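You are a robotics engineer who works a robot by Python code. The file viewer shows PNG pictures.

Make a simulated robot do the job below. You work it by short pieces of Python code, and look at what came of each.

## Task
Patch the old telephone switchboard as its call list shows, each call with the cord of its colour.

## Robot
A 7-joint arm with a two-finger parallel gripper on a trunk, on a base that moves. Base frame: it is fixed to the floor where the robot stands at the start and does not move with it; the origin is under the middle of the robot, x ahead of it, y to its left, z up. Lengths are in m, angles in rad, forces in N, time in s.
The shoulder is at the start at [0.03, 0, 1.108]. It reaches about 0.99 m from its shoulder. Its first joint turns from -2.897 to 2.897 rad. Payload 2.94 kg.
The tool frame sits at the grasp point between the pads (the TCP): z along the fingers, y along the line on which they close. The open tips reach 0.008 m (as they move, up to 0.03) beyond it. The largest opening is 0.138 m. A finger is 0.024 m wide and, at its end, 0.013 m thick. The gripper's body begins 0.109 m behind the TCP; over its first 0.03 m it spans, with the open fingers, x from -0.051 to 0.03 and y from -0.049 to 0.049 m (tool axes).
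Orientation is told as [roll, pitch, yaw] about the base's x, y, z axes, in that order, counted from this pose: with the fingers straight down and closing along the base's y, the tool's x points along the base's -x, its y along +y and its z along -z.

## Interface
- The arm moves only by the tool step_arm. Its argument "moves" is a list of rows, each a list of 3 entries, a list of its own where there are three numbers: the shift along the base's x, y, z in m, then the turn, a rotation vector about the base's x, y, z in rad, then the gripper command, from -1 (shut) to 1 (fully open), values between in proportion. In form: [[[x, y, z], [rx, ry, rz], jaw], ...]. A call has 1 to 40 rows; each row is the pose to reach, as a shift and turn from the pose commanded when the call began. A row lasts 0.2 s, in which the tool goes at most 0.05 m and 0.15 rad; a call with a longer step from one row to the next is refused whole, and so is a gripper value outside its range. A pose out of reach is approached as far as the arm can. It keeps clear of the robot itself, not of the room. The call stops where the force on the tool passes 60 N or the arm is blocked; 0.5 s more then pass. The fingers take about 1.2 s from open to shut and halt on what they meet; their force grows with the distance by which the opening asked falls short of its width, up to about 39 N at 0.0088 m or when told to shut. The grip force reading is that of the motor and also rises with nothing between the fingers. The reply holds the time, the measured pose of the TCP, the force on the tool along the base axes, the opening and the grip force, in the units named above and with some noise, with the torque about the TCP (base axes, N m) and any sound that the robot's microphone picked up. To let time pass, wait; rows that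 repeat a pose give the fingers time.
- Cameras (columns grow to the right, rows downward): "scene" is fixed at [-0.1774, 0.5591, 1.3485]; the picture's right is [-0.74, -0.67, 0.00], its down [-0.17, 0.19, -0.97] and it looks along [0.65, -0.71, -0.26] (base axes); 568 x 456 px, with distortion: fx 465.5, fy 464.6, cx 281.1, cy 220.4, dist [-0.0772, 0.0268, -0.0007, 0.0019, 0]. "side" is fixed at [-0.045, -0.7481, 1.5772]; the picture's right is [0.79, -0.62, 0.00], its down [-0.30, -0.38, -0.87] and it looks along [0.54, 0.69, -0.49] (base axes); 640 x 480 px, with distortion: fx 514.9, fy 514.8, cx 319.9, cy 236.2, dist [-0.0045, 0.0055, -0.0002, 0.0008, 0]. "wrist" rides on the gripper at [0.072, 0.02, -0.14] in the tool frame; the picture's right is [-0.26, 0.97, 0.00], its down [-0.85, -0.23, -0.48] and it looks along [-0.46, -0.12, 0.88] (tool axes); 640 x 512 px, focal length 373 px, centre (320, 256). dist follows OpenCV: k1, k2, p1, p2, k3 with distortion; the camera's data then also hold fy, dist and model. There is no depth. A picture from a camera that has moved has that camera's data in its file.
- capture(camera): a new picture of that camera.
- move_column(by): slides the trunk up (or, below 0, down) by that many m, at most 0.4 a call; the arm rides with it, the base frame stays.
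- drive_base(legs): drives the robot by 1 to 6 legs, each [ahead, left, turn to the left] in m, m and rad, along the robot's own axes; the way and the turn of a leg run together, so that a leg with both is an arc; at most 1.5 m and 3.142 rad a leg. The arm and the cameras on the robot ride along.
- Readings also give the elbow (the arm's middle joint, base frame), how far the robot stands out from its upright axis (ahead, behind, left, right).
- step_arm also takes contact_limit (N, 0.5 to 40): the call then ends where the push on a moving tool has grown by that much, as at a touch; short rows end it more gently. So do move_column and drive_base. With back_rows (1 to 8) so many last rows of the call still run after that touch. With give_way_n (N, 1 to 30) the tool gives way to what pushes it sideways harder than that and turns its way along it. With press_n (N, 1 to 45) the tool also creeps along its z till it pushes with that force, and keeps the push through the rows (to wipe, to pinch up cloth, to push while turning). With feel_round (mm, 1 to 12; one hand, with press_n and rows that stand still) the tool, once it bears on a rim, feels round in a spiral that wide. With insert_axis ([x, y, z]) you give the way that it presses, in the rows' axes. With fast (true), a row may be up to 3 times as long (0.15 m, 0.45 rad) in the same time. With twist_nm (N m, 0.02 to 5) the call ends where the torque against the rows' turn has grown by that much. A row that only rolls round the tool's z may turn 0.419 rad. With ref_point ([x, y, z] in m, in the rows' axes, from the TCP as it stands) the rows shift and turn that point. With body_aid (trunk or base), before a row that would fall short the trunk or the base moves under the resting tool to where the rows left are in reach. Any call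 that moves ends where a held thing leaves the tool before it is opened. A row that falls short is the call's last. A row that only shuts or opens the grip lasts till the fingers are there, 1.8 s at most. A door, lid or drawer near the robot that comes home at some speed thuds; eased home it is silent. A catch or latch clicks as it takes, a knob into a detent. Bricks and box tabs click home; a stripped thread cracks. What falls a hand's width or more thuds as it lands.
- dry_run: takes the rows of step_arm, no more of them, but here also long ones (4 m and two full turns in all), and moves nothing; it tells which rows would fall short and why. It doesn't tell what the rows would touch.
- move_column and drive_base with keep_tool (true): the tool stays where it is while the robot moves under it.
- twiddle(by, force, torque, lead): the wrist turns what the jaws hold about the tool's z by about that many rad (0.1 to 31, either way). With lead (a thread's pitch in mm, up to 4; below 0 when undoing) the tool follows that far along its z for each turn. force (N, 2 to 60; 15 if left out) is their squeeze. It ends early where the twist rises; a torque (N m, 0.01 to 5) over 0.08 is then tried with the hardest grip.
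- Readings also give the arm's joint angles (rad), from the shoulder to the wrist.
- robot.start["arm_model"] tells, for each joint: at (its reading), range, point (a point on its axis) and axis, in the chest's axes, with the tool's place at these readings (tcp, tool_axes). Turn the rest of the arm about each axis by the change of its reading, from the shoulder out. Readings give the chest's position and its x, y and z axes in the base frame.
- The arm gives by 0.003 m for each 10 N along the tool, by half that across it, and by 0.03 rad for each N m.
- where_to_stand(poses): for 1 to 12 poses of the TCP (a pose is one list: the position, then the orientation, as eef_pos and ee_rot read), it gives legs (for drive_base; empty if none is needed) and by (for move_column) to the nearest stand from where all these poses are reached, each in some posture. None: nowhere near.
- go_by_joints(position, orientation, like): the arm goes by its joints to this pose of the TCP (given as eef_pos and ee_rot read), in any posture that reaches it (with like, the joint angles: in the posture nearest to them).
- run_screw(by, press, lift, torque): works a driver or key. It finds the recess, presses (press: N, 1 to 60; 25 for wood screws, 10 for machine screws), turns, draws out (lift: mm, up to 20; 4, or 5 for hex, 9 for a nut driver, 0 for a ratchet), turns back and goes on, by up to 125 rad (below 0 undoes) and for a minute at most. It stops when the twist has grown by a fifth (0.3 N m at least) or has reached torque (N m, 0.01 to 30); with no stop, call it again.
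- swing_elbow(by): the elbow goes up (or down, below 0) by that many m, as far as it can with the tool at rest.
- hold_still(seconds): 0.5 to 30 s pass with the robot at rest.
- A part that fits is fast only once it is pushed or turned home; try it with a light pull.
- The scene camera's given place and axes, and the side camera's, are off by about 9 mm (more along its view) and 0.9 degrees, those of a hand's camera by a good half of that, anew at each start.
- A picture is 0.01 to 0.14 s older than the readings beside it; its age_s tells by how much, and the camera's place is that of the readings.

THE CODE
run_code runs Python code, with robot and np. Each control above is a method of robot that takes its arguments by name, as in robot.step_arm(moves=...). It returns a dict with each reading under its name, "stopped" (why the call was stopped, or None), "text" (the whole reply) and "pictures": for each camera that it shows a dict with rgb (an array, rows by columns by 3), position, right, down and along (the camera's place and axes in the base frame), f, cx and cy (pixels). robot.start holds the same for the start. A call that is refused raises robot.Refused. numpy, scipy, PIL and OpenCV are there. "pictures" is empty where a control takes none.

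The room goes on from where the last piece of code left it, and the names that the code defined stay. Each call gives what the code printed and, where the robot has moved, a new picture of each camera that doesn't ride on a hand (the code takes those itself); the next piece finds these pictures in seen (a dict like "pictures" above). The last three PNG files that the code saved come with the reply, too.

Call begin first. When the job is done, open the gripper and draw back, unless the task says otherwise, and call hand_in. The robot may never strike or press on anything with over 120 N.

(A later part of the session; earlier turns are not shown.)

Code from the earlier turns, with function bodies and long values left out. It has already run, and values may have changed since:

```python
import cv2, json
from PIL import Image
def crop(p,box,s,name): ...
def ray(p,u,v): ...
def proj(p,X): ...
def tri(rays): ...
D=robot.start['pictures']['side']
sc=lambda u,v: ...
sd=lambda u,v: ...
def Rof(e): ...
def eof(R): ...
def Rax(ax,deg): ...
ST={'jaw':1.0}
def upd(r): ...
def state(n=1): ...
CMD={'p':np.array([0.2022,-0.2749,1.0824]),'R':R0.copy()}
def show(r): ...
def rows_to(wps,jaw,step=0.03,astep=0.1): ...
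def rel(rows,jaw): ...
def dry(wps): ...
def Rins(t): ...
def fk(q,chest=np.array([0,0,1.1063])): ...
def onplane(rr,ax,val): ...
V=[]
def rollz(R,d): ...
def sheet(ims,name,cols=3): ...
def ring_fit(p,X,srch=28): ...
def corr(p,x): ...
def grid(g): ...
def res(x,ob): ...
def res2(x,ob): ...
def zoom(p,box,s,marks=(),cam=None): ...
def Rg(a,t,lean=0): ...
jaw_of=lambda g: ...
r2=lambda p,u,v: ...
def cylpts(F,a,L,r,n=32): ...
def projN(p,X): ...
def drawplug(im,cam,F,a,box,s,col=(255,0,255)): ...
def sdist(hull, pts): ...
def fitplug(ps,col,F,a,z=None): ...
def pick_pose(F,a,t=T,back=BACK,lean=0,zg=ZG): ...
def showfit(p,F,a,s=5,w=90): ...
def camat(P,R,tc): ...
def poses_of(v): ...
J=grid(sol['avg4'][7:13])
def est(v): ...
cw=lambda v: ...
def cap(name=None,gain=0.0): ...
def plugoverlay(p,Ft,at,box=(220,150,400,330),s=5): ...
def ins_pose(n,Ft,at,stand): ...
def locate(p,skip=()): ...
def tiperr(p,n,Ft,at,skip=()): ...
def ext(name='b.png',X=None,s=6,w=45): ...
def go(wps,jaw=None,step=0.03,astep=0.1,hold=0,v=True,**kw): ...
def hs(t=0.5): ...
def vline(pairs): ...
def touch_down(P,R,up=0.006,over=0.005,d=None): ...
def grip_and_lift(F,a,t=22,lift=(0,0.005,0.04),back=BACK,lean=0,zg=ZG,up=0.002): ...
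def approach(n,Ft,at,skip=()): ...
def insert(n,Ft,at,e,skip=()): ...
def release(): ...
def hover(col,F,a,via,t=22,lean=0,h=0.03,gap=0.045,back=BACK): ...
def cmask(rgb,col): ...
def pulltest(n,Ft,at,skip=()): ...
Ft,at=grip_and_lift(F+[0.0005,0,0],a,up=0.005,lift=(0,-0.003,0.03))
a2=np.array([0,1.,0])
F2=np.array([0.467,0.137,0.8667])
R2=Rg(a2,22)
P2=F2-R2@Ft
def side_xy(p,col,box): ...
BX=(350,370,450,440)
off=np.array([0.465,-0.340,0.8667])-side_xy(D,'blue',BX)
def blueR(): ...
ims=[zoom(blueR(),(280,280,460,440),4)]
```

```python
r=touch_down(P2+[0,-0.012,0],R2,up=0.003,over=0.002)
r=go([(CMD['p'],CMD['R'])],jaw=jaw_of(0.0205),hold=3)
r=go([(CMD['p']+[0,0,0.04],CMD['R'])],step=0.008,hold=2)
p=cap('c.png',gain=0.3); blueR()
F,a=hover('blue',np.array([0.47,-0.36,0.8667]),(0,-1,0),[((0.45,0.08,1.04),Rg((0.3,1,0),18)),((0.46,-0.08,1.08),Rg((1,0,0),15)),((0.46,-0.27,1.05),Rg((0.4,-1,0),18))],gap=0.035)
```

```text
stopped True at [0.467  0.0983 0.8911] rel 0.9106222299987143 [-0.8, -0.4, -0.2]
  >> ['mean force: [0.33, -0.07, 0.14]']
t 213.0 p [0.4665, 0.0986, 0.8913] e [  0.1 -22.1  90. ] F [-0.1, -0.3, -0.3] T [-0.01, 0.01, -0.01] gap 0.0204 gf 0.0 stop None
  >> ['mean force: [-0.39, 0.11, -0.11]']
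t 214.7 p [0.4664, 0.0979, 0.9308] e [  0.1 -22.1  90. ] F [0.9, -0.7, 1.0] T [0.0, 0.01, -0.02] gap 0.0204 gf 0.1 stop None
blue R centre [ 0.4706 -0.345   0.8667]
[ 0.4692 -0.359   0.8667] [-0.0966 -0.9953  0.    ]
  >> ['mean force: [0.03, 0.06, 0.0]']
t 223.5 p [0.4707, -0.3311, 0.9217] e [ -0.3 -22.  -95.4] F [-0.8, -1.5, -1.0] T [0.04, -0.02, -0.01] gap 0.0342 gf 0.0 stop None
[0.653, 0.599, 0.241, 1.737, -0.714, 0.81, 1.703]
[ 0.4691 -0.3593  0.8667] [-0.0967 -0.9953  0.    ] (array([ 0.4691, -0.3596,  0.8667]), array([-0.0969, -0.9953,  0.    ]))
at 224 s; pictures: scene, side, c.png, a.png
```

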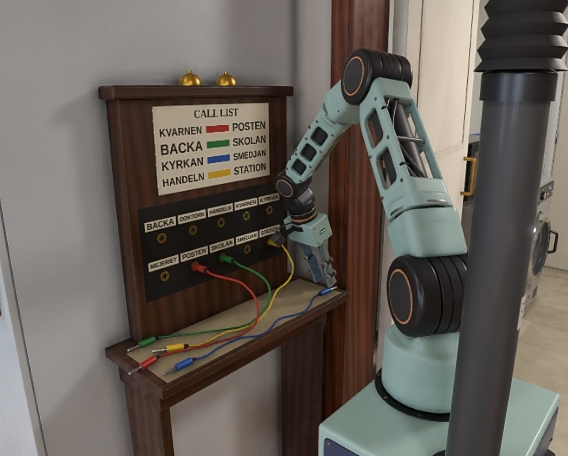

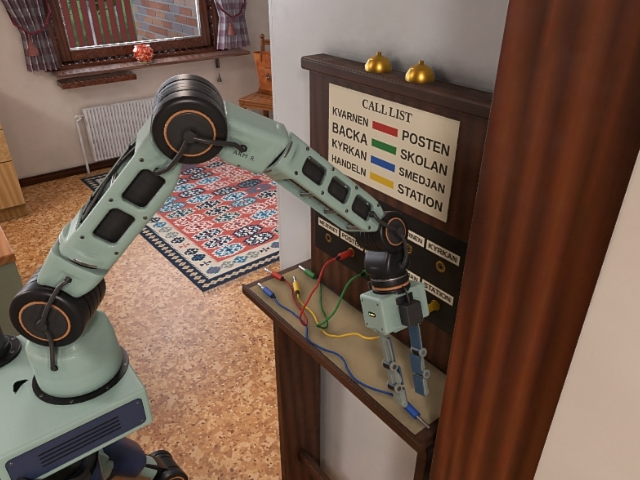

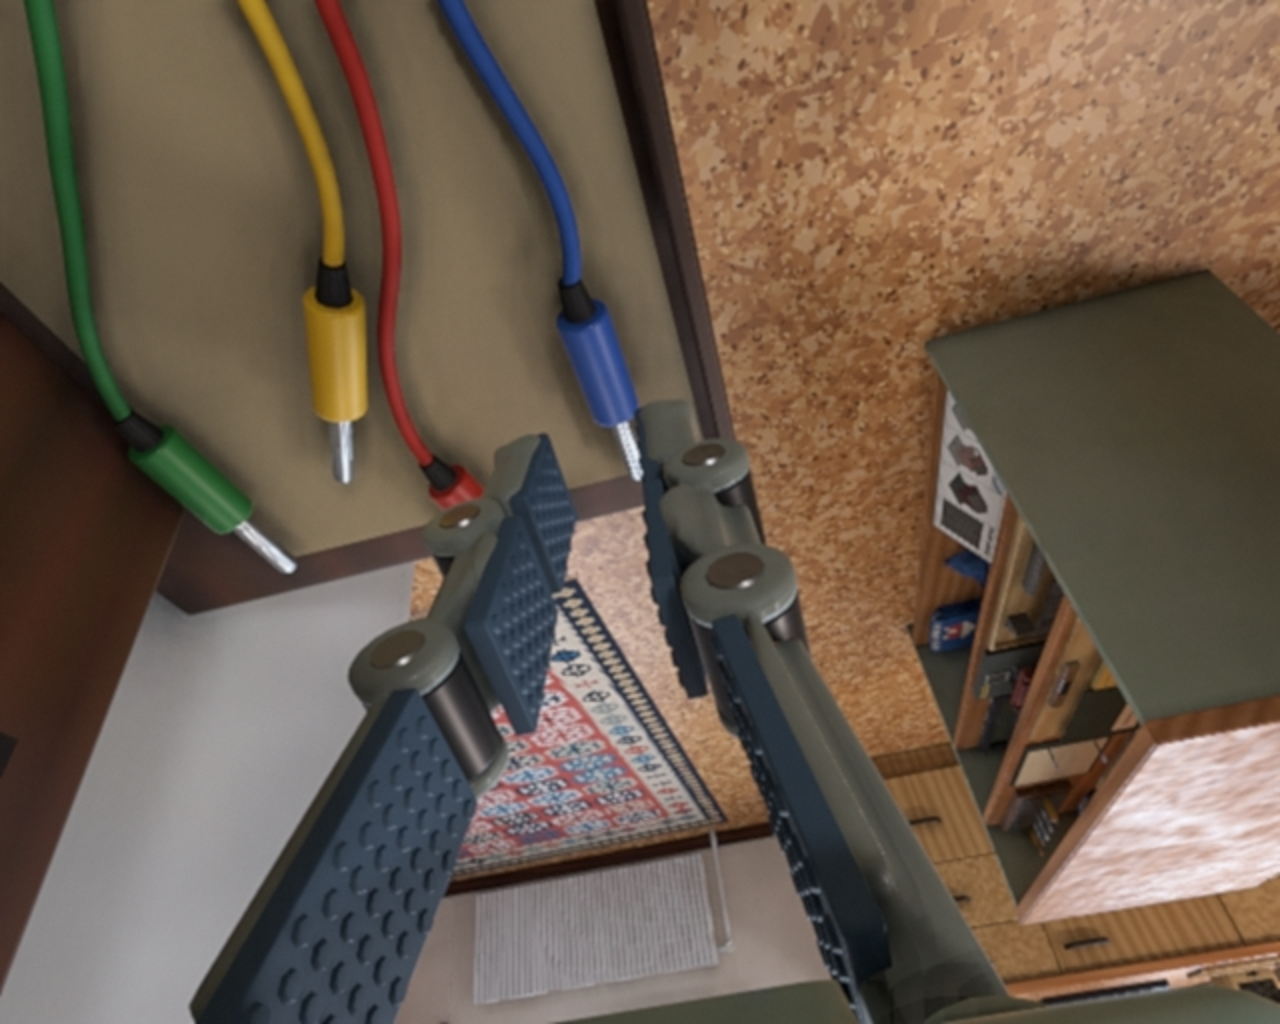

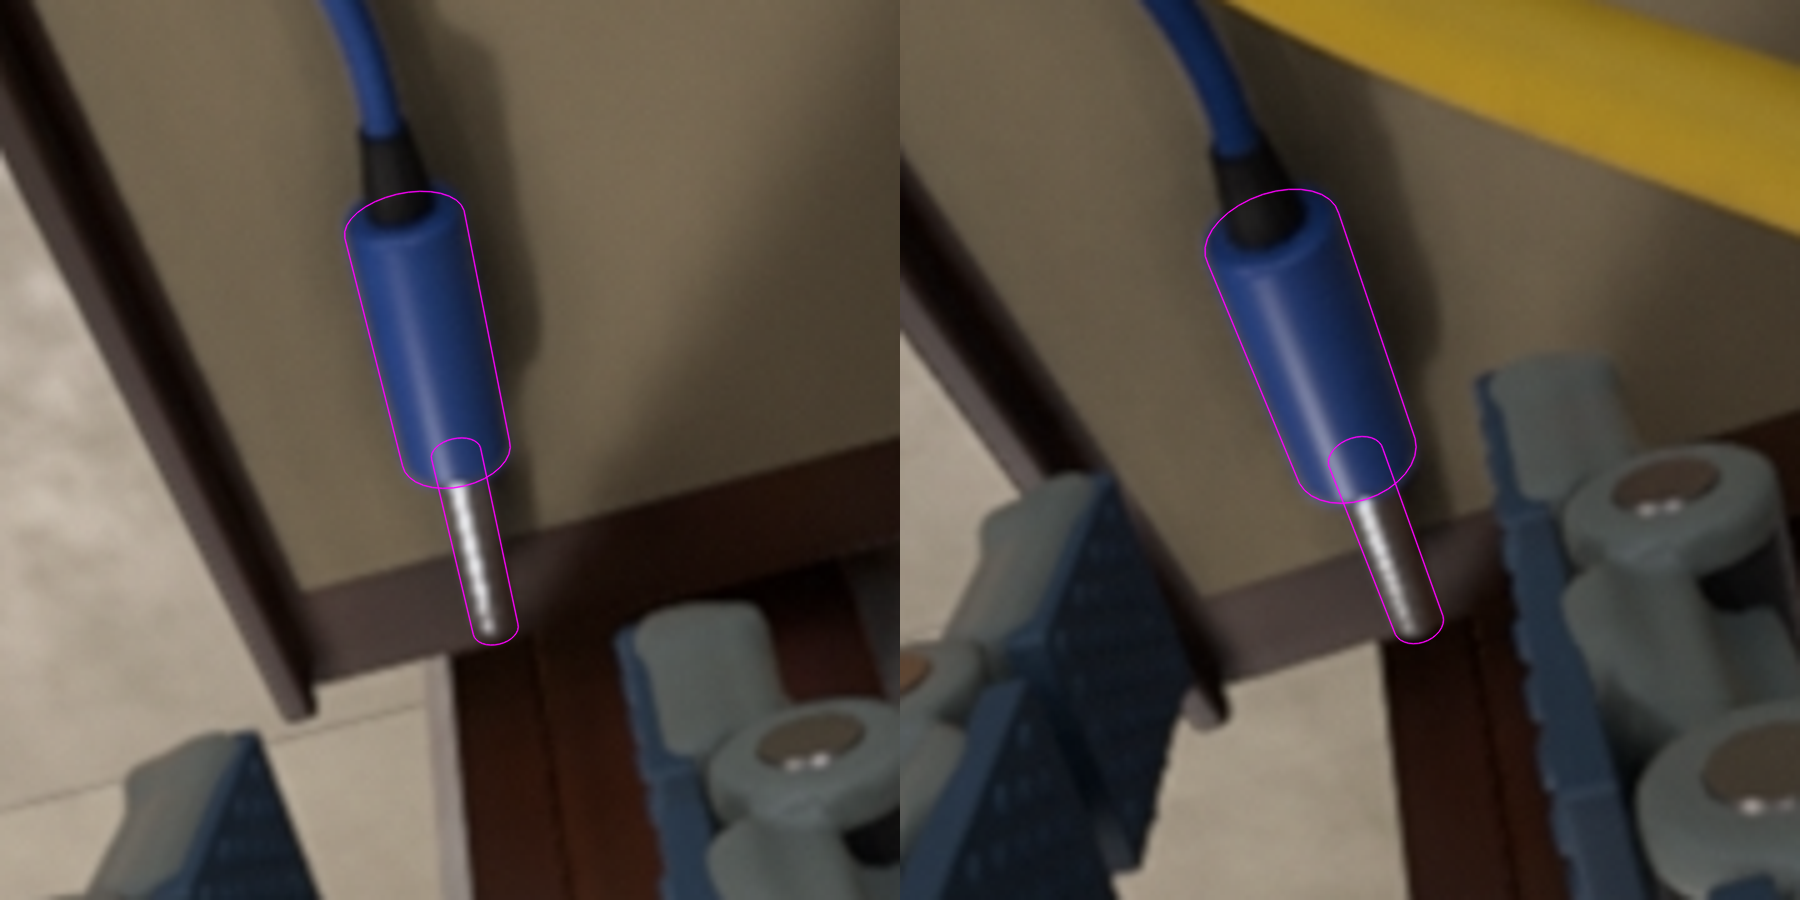

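```python
a3=np.array([-0.04,-1,0]);a3/=np.linalg.norm(a3); F3=F-a*0.017+a3*0.017
P,R=pick_pose(F3,a3)
r=go([(P+[0,0,0.017],R)],jaw=jaw_of(0.0225),step=0.005,hold=2)
Ft,at=grip_and_lift(F3,a3,up=0.005,lift=(-0.005,0.003,0.04))
Pi,Ri=ins_pose('SMEDJAN',Ft,at,0.02); print(Pi)
wp=[((0.455,-0.30,1.0),Rg((0.3,-1,0),22)),((0.47,-0.25,1.045),Rg((1,-0.6,0),22)),(Pi+[-0.02,-0.01,0.01],Ri),(Pi,Ri)]
dry(wp)
```

```text
>> ['mean force: [0.07, 0.13, 0.07]']
t 224.6 p [0.4693, -0.3319, 0.909] e [  0.1 -21.7 -92.5] F [-0.8, 0.4, -0.8] T [-0.01, -0.01, -0.02] gap 0.0223 gf 0.1 stop None
stopped True at [ 0.4712 -0.3324  0.8913] rel 0.2956747281693817 [0.3, -1.3, 0.2]
  >> ['mean force: [-0.47, -0.07, 0.11]']
t 229.5 p [0.4717, -0.3327, 0.8915] e [  0.1 -21.7 -92.4] F [0.3, 0.0, -0.3] T [0.03, -0.01, 0.0] gap 0.014 gf 39.3 stop None
Ft [-0.0157  0.      0.0324] at [-0.9286  0.      0.3711]
  >> ['mean force: [-0.45, -0.18, 0.17]']
t 231.2 p [0.4673, -0.3289, 0.9316] e [  0.1 -21.7 -92.5] F [-0.1, 0.0, 0.0] T [0.02, 0.01, 0.01] gap 0.014 gf 39.0 stop None
[ 0.5207 -0.1903  1.019 ]
every row is in reach
at 231 s; pictures: scene, side, a.png
```

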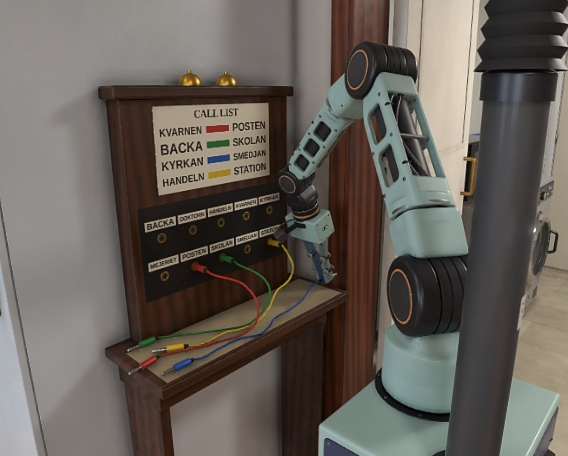

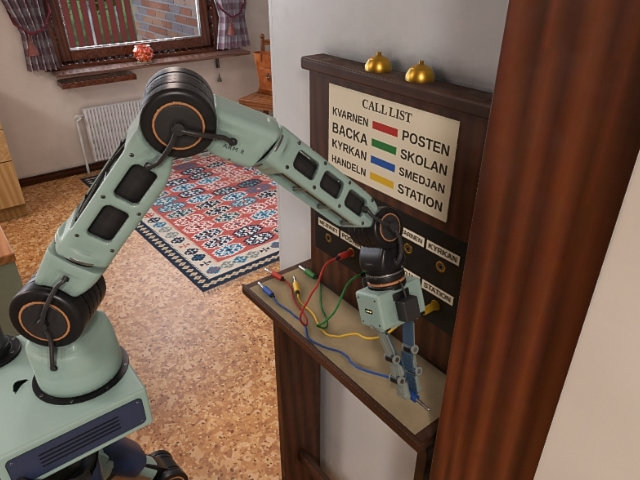

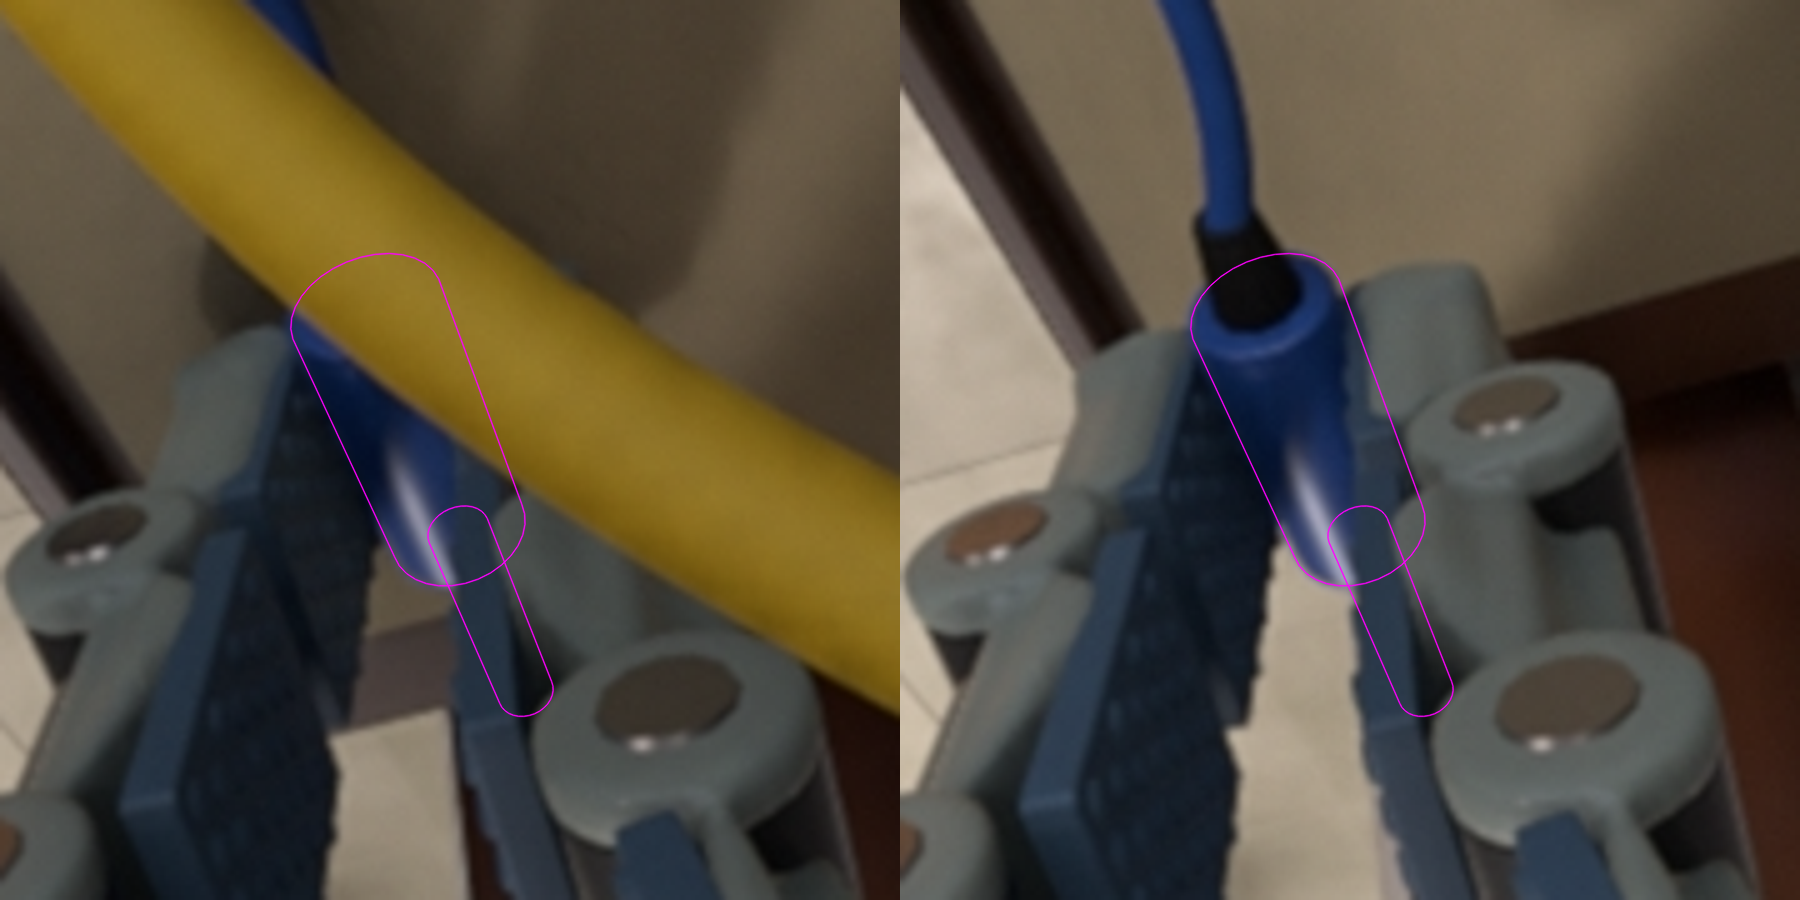

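```python
wp=[((0.452,-0.285,0.975),Rg((0.15,-1,0),22)),((0.465,-0.22,1.02),Rg((0.9,-1,0),22)),(Pi+[-0.015,0,0.002],Ri),(Pi,Ri)]
r=go(wp,step=0.012,astep=0.06,hold=2)
e=approach('SMEDJAN',Ft,at)
```

```text
>> ['mean force: [0.49, -0.34, -0.15]']
t 238.2 p [0.519, -0.1905, 1.0191] e [ -0.2 -21.9   0.1] F [0.1, -0.7, -0.7] T [-0.01, -0.02, -0.04] gap 0.014 gf 38.7 stop None
rings ['HANDELN', 'KVARNEN'] corr [0.3003 0.9101 0.0186] [-0.0637  0.0115  0.0383]
tip-jack mm [-20.2144   0.2895  -0.0183] axis [1.     0.0004 0.0021]
rings ['HANDELN', 'KVARNEN'] corr [0.3559 0.7078 0.5098] [-0.0413 -0.0032  0.0222]
tip-jack mm [-4.6431 -0.5319  0.9297] axis [ 1.     -0.      0.0014]
at 239 s; pictures: scene, side, b.png, a.png
```

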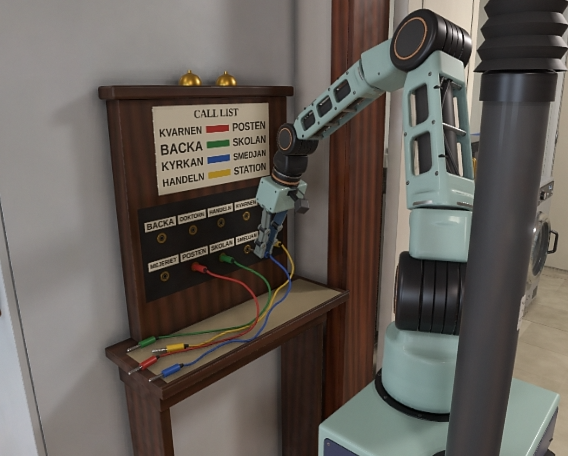

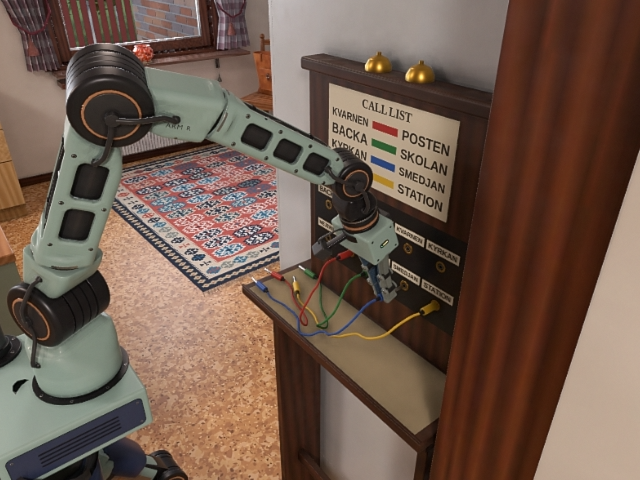

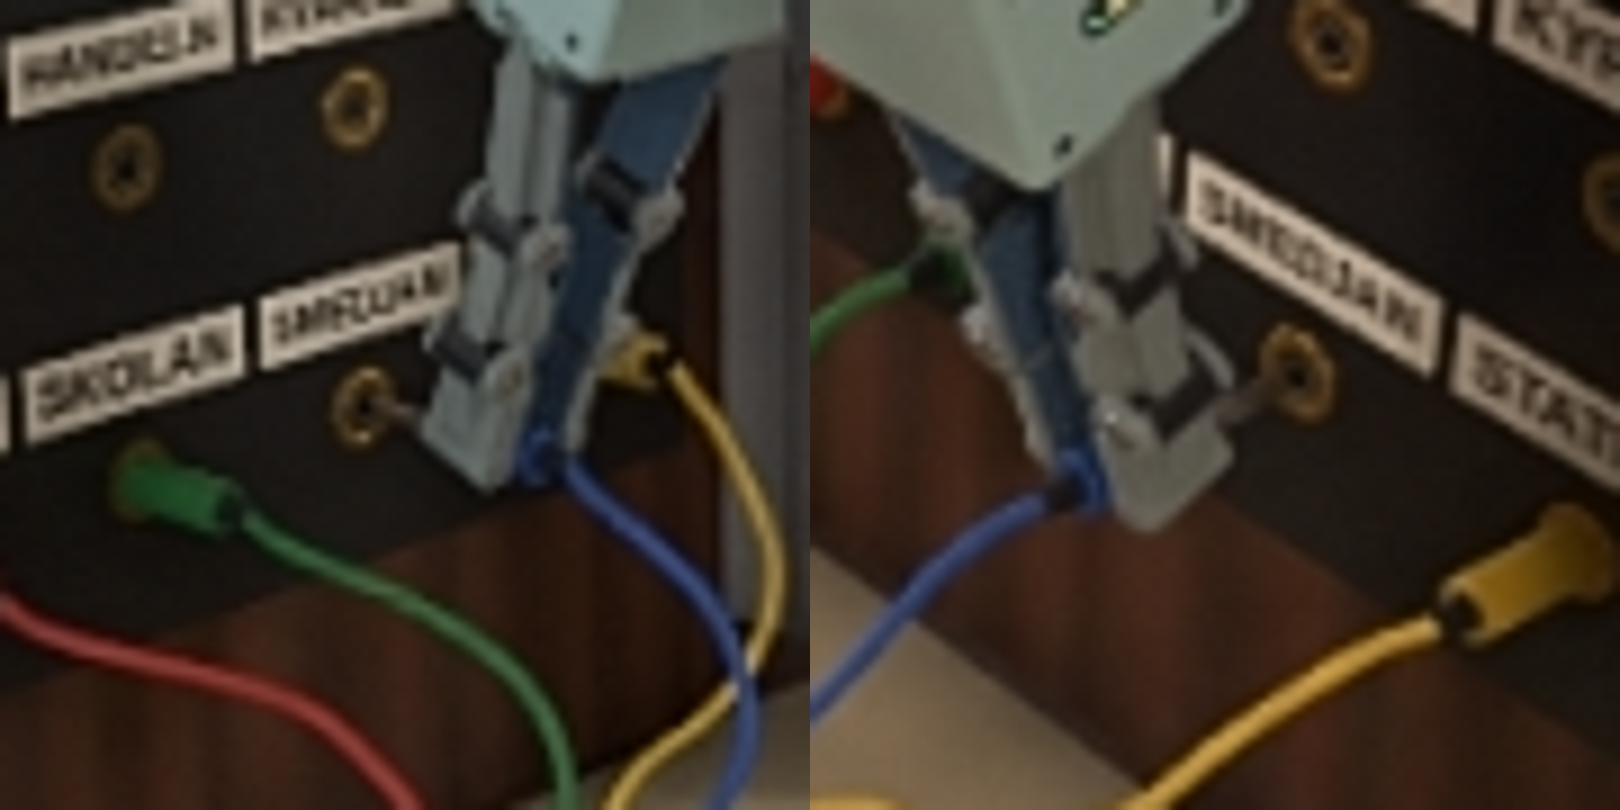

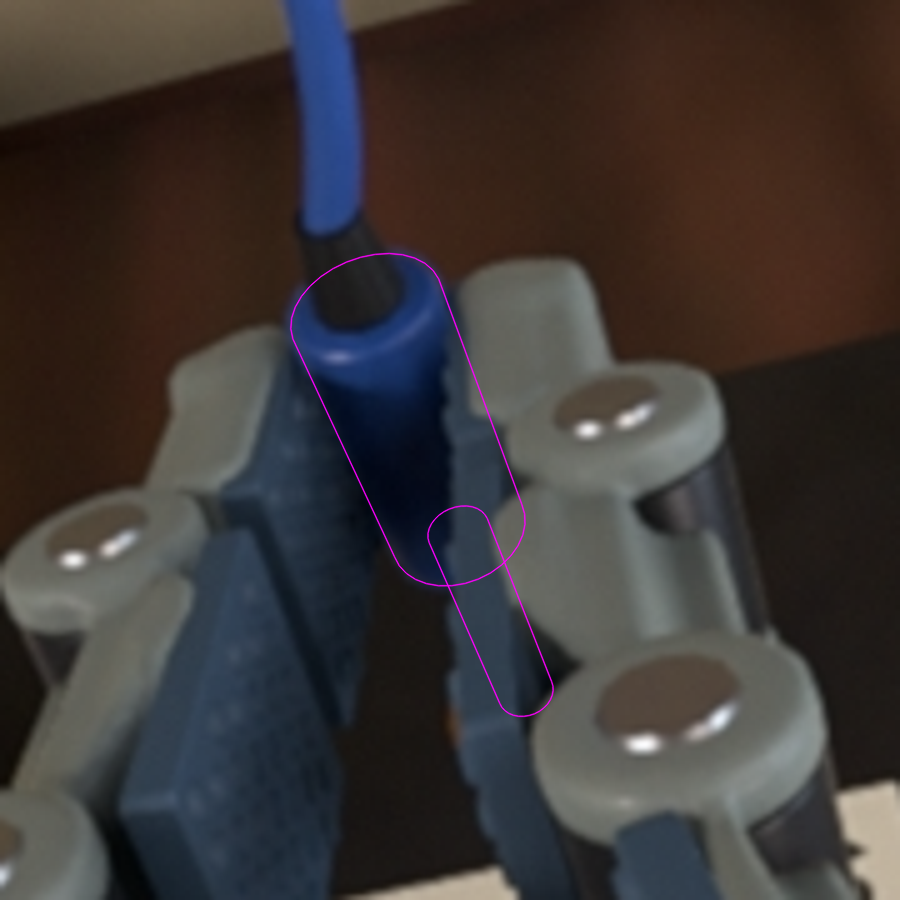

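```python
ok=insert('SMEDJAN',Ft,at,e)
if ok: pulltest('SMEDJAN',Ft,at)
ext(X=J['SMEDJAN']-[0.02,0,0],s=9)
```

```text
t 241.7 p [0.5494, -0.1907, 1.02] e [ -0.1 -21.9   0. ] F [-0.1, -0.2, -0.9] T [0.0, -0.02, -0.02] gap 0.014 gf 38.7 stop None
depth 0.008356792768822396
t 243.3 p [0.5574, -0.1905, 1.0193] e [ -0.2 -21.7   0. ] F [-3.1, -1.1, 0.8] T [0.02, 0.04, 0.02] gap 0.014 gf 39.1 stop None
depth 0.020356696769974425
  >> ['heard: snap']
t 245.9 p [0.5708, -0.1912, 1.0197] e [  0.1 -21.5  -0.3] F [-13.4, 0.3, 3.6] T [0.02, 0.14, -0.04] gap 0.014 gf 38.6 stop None
depth 0.03649987085512385
t 246.4 p [0.5708, -0.1912, 1.0197] e [  0.1 -21.3  -0.3] F [-11.6, 0.2, 2.9] T [-0.02, 0.18, -0.01] gap 0.014 gf 39.6 stop None
rings ['KVARNEN'] corr [0.0406 0.0383 0.1022] [-0.0012  0.001   0.0022]
tip-jack mm [30.8473 -0.2686 -0.6362] axis [ 1.     -0.0035 -0.0056]
  >> ['mean force: [3.68, -1.39, -0.49]']
t 248.7 p [0.5703, -0.1913, 1.0192] e [  0.1 -22.1  -0.3] F [3.7, -1.6, 0.7] T [-0.04, -0.04, -0.09] gap 0.014 gf 38.8 stop None
rings ['KVARNEN'] corr [ 0.1087  0.6614 -0.0695] [-0.0208  0.0059  0.012 ]
tip-jack mm [29.2437 -0.0242 -0.2036] axis [ 1.     -0.0039  0.0045]
  >> ['mean force: [-4.5, -0.72, 0.95]']
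t 250.0 p [0.5704, -0.1913, 1.0195] e [  0.  -21.8  -0.2] F [-3.8, -1.1, 0.6] T [-0.06, 0.04, -0.08] gap 0.014 gf 38.6 stop None
at 250 s; pictures: scene, side, a.png, b.png
```

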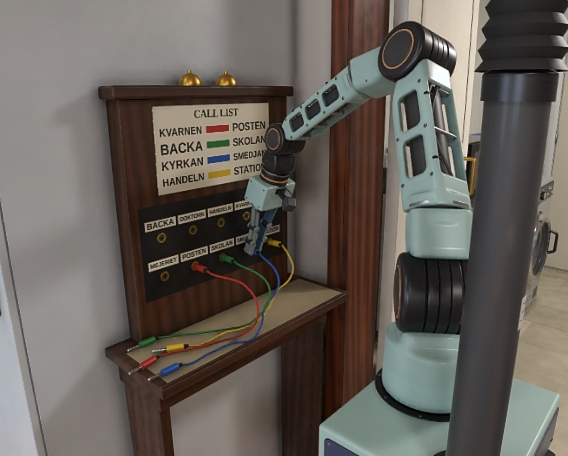

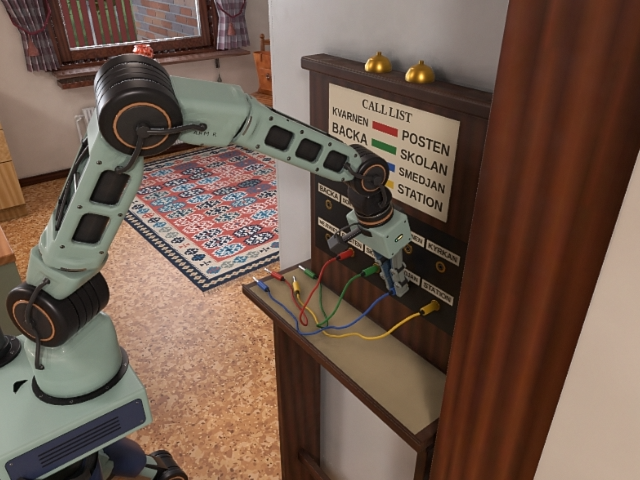

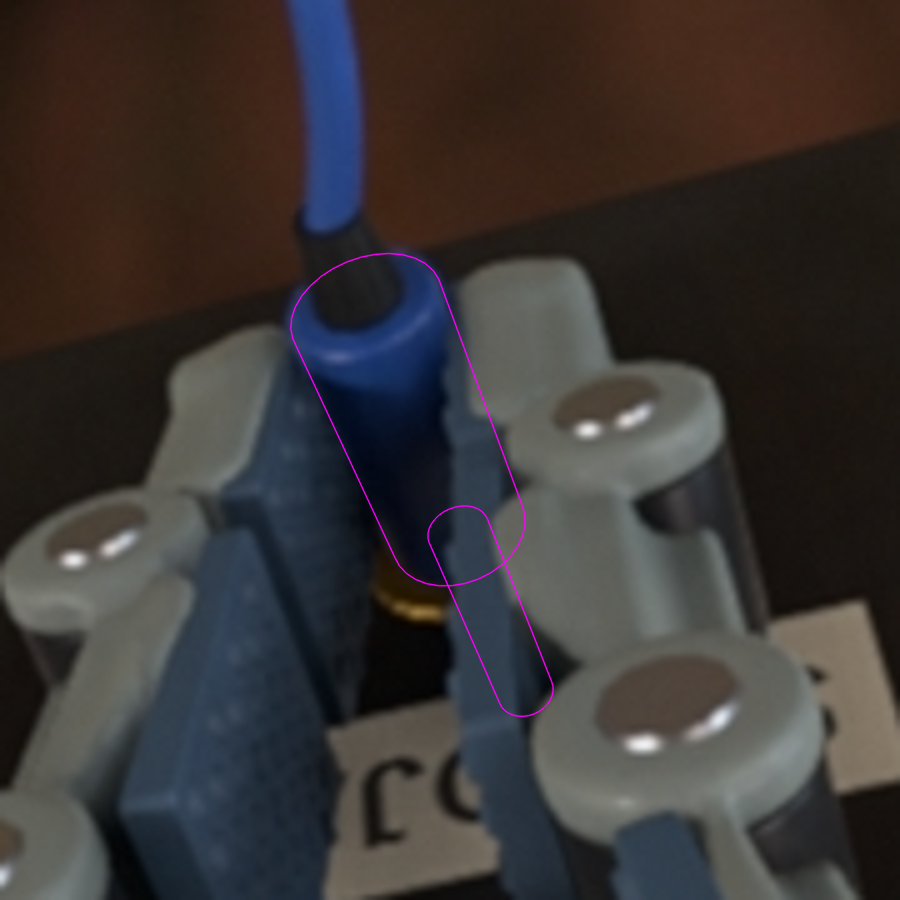

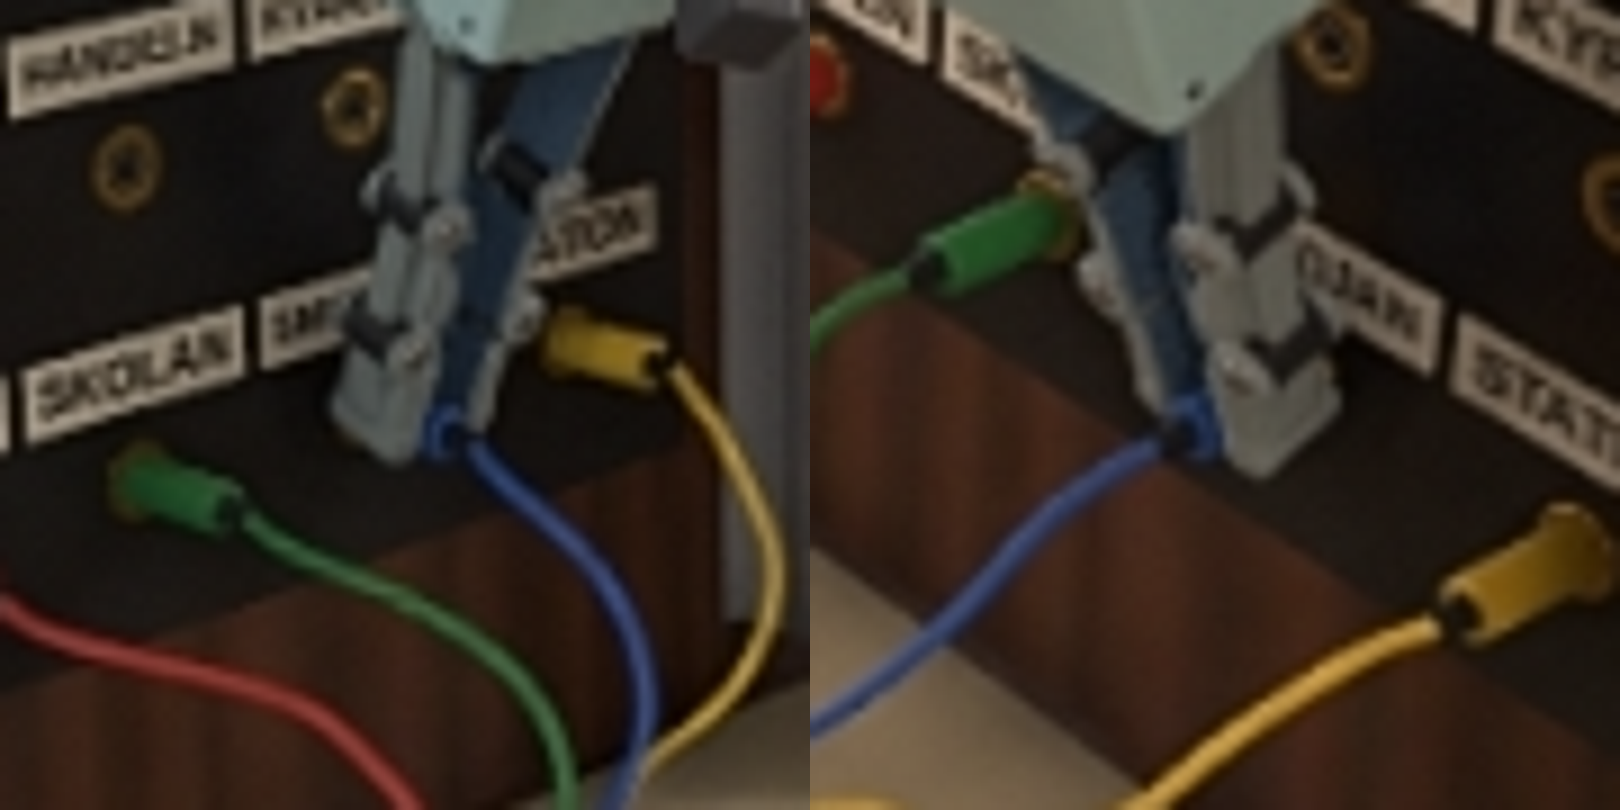

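```python
release()
r=go([((0.45,-0.02,1.08),Rg((1,0.2,0),0))],jaw=1,hold=2)
pS=cap('c.png',gain=0.3)
F,a=hover('red',np.array([0.5167,0.169,0.8667]),(-0.13,1,0),[((0.48,0.11,1.05),Rg((0.2,1,0),20))],gap=0.035)
Image.fromarray(V[-2]['rgb']).resize((1280,1024),Image.BICUBIC).save('b.png')
```

```text
>> ['mean force: [-0.52, 0.17, -0.21]']
t 254.1 p [0.5119, -0.1899, 1.0792] e [ -0.1 -21.9  -0.5] F [0.2, -1.2, 0.9] T [0.02, 0.0, -0.04] gap 0.0318 gf 0.1 stop None
  >> ['mean force: [-0.29, 0.33, -0.15]']
t 256.1 p [0.4486, -0.0179, 1.0819] e [ 0.  -0.2 11.2] F [0.1, -0.3, 0.5] T [0.01, 0.0, 0.01] gap 0.1376 gf 0.0 stop None
[0.5187 0.1703 0.8667] [-0.1756  0.9845  0.    ]
  >> ['mean force: [0.37, 0.17, -0.2]']
t 261.4 p [0.5235, 0.1431, 0.9209] e [  0.5 -21.9 100. ] F [0.3, -0.7, 0.5] T [-0.02, 0.02, -0.01] gap 0.0357 gf 0.0 stop None
[0.628, 0.902, 1.059, 1.705, -0.468, 0.93, -1.251]
[0.5187 0.17   0.8667] [-0.1727  0.985   0.    ] (array([0.5187, 0.1695, 0.8667]), array([-0.1704,  0.9854,  0.    ]))
at 261 s; pictures: scene, side, c.png, a.png, b.png
```

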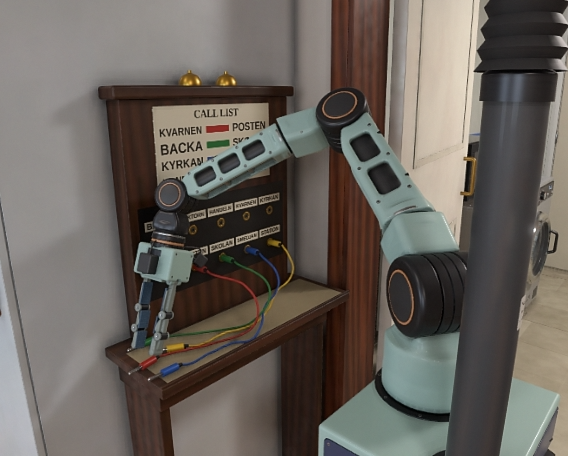

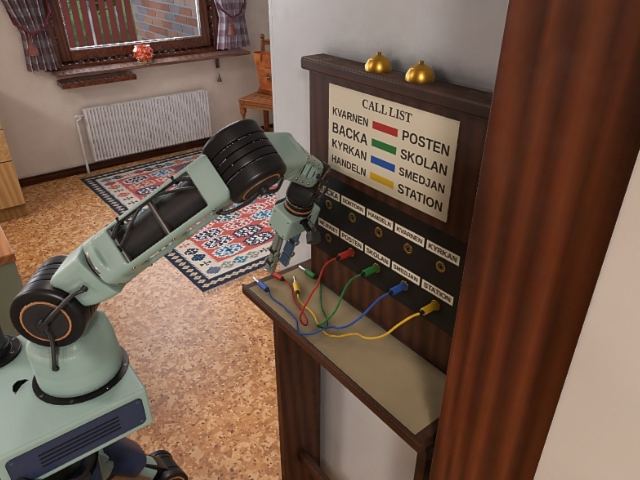

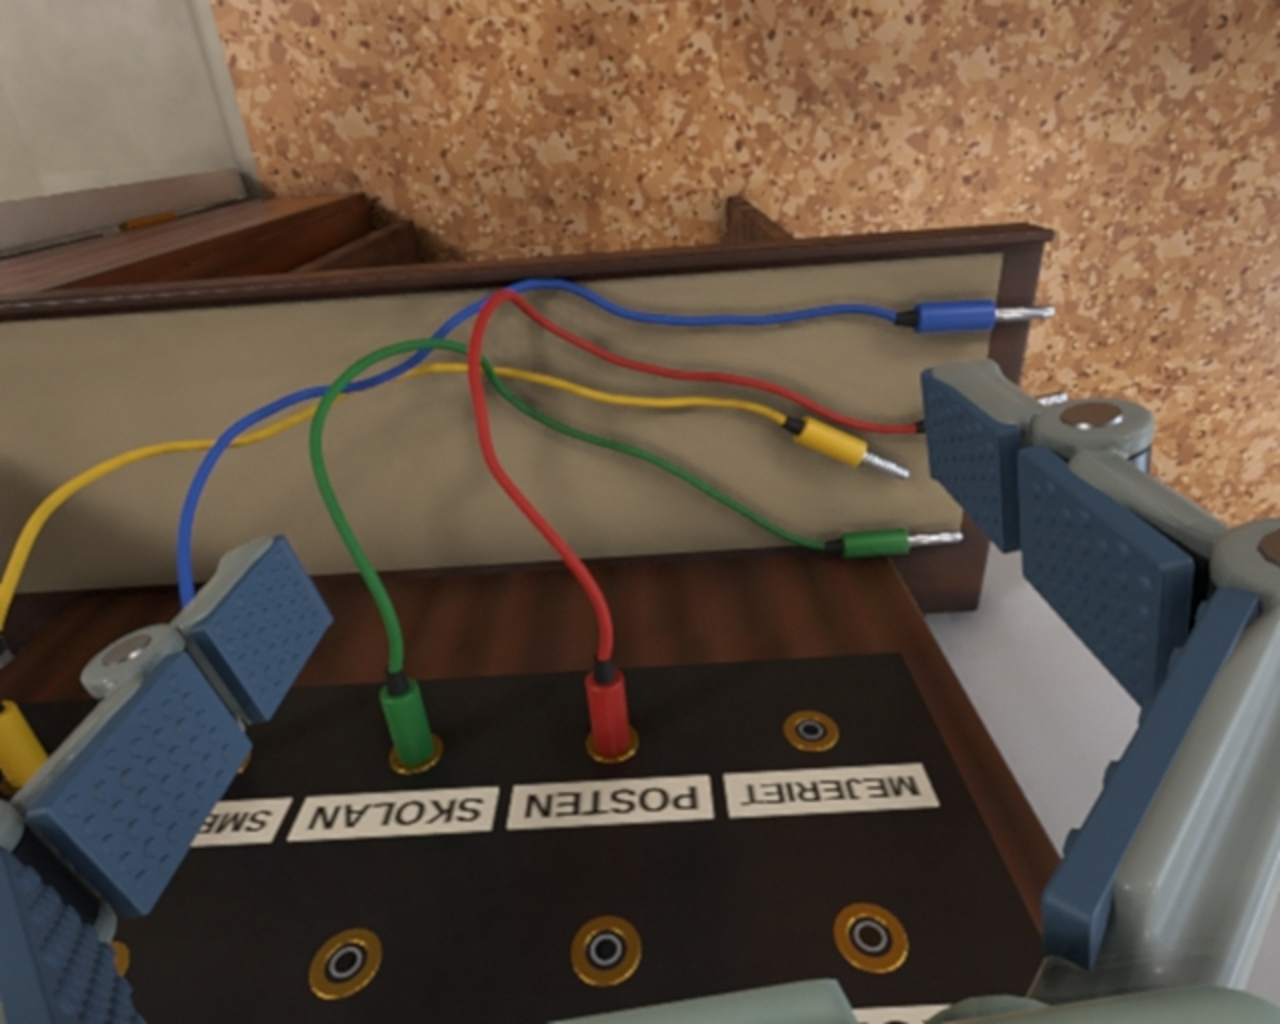

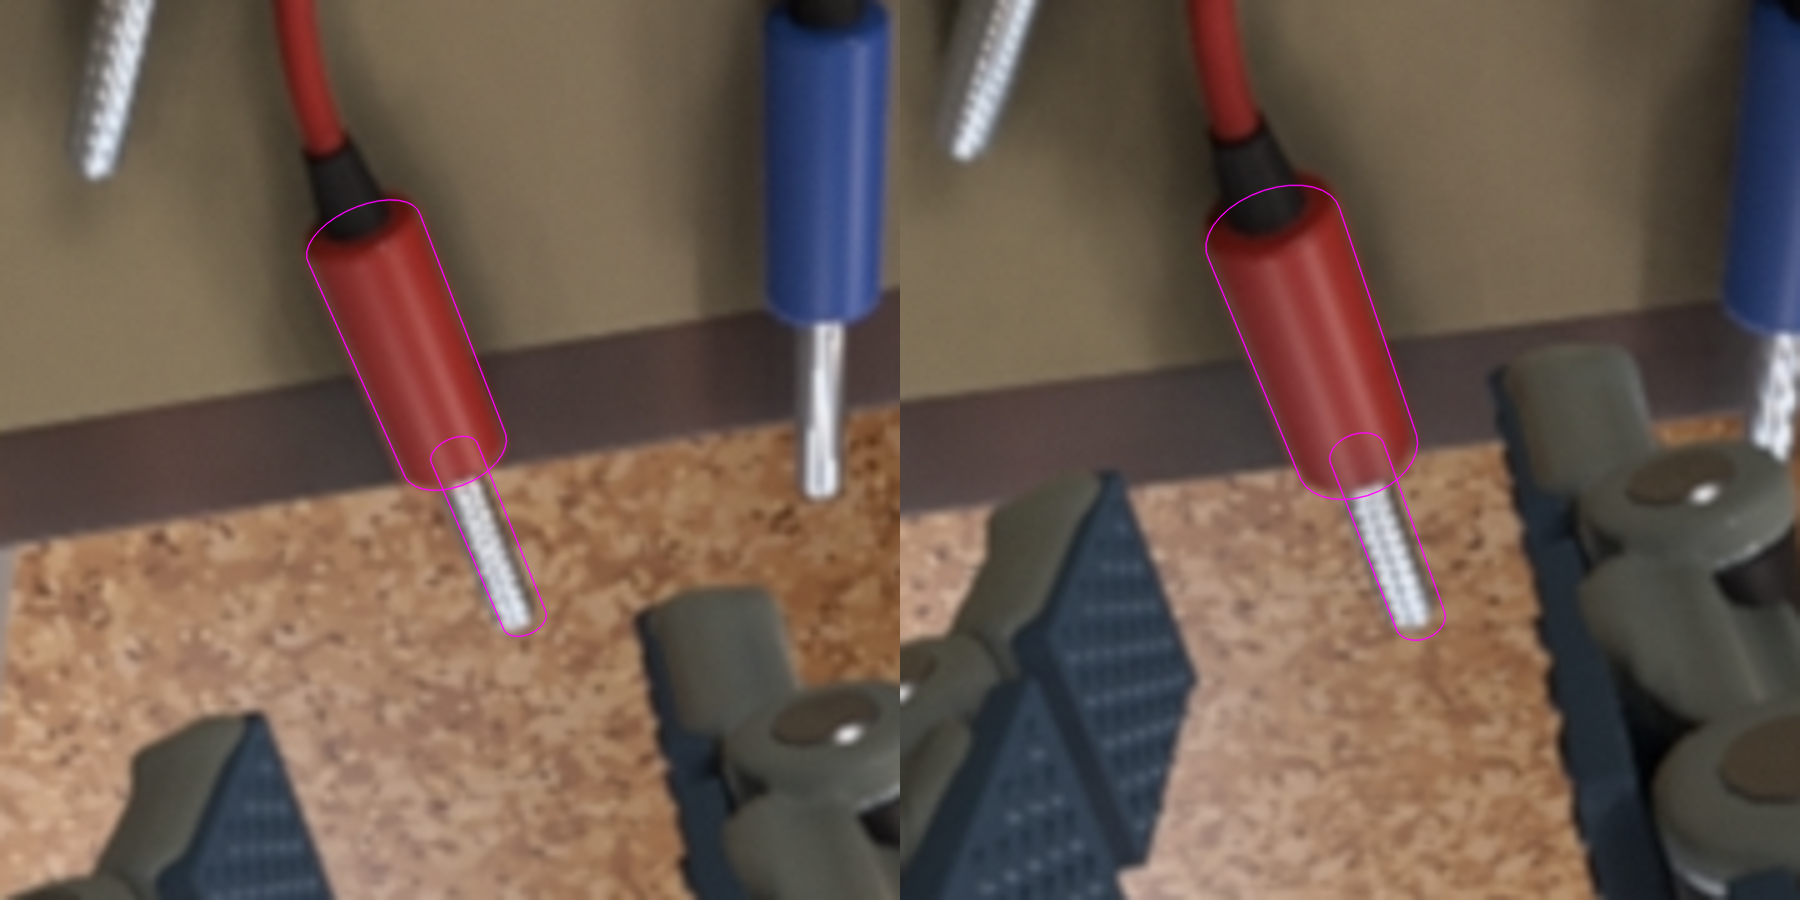

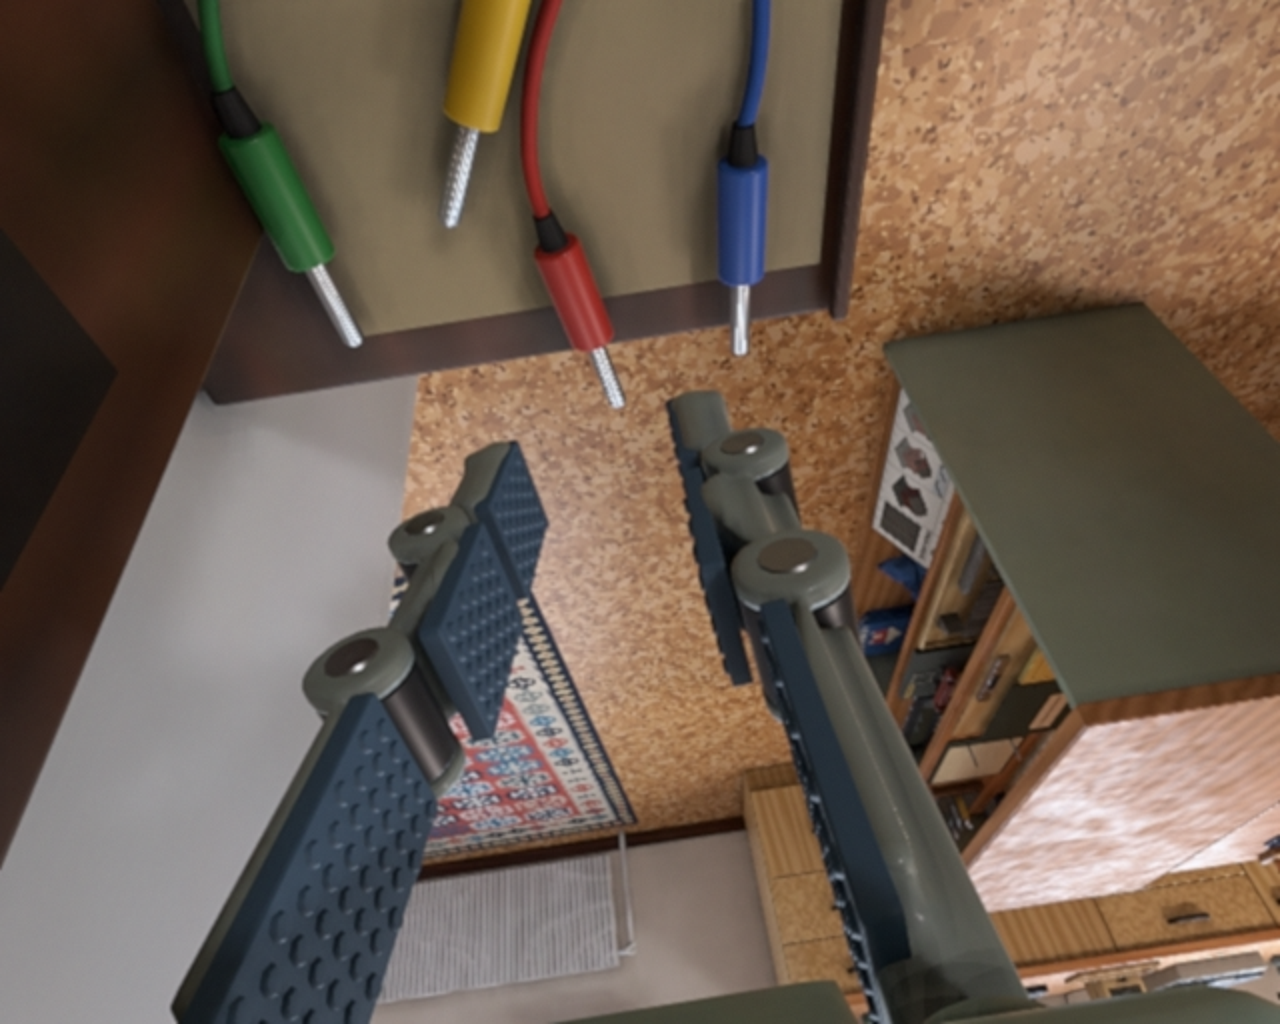

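```python
a3=np.array([-0.07,1,0]);a3/=np.linalg.norm(a3); F3=F-a*0.017+a3*0.017-[0,0.0005,0]
P,R=pick_pose(F3,a3)
r=go([(P+[0,0,0.017],R)],jaw=jaw_of(0.025),step=0.005,hold=2)
Ft,at=grip_and_lift(F3,a3,up=0.005,lift=(-0.01,-0.005,0.04))
print(ST['r']['elbow'],ST['r']['joint angles'])
Pi,Ri=ins_pose('KVARNEN',Ft,at,0.02); print(Pi)
wp=[((0.49,0.11,1.02),Rg((0.1,1,0),22)),((0.47,0.03,1.12),Rg((0.7,1,0),22)),((0.48,-0.08,1.15),Rg((1,0.4,0),22)),(Pi+[-0.02,0.01,0.02],Ri),(Pi,Ri)]
dry(wp)
```

```text
>> ['mean force: [-0.55, -0.34, 0.01]']
t 262.5 p [0.5236, 0.1436, 0.9091] e [  0.1 -22.2  94.2] F [1.3, 0.5, -0.2] T [0.01, 0.01, 0.02] gap 0.0247 gf 0.1 stop None
stopped True at [0.5223 0.1427 0.8917] rel -0.17471841602700877 [0.2, -0.5, 0.2]
  >> ['mean force: [0.13, -0.2, -0.01]']
t 267.6 p [0.5219, 0.1438, 0.8914] e [  0.  -22.2  94.2] F [0.7, -0.5, 0.0] T [0.02, 0.02, -0.01] gap 0.0143 gf 39.1 stop None
Ft [-0.015   0.      0.0331] at [-0.926   0.      0.3775]
  >> ['mean force: [-0.25, -0.1, 0.46]']
t 269.2 p [0.5113, 0.1377, 0.9327] e [  0.  -22.2  94.2] F [-0.9, 0.5, -0.5] T [0.0, 0.0, -0.02] gap 0.0143 gf 38.5 stop None
[0.2625, -0.1512, 1.3372] [0.679, 0.829, 1.066, 1.791, -0.424, 0.859, -1.176]
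[ 0.5209 -0.1903  1.1044]
every row is in reach
at 269 s; pictures: scene, side, a.png
```

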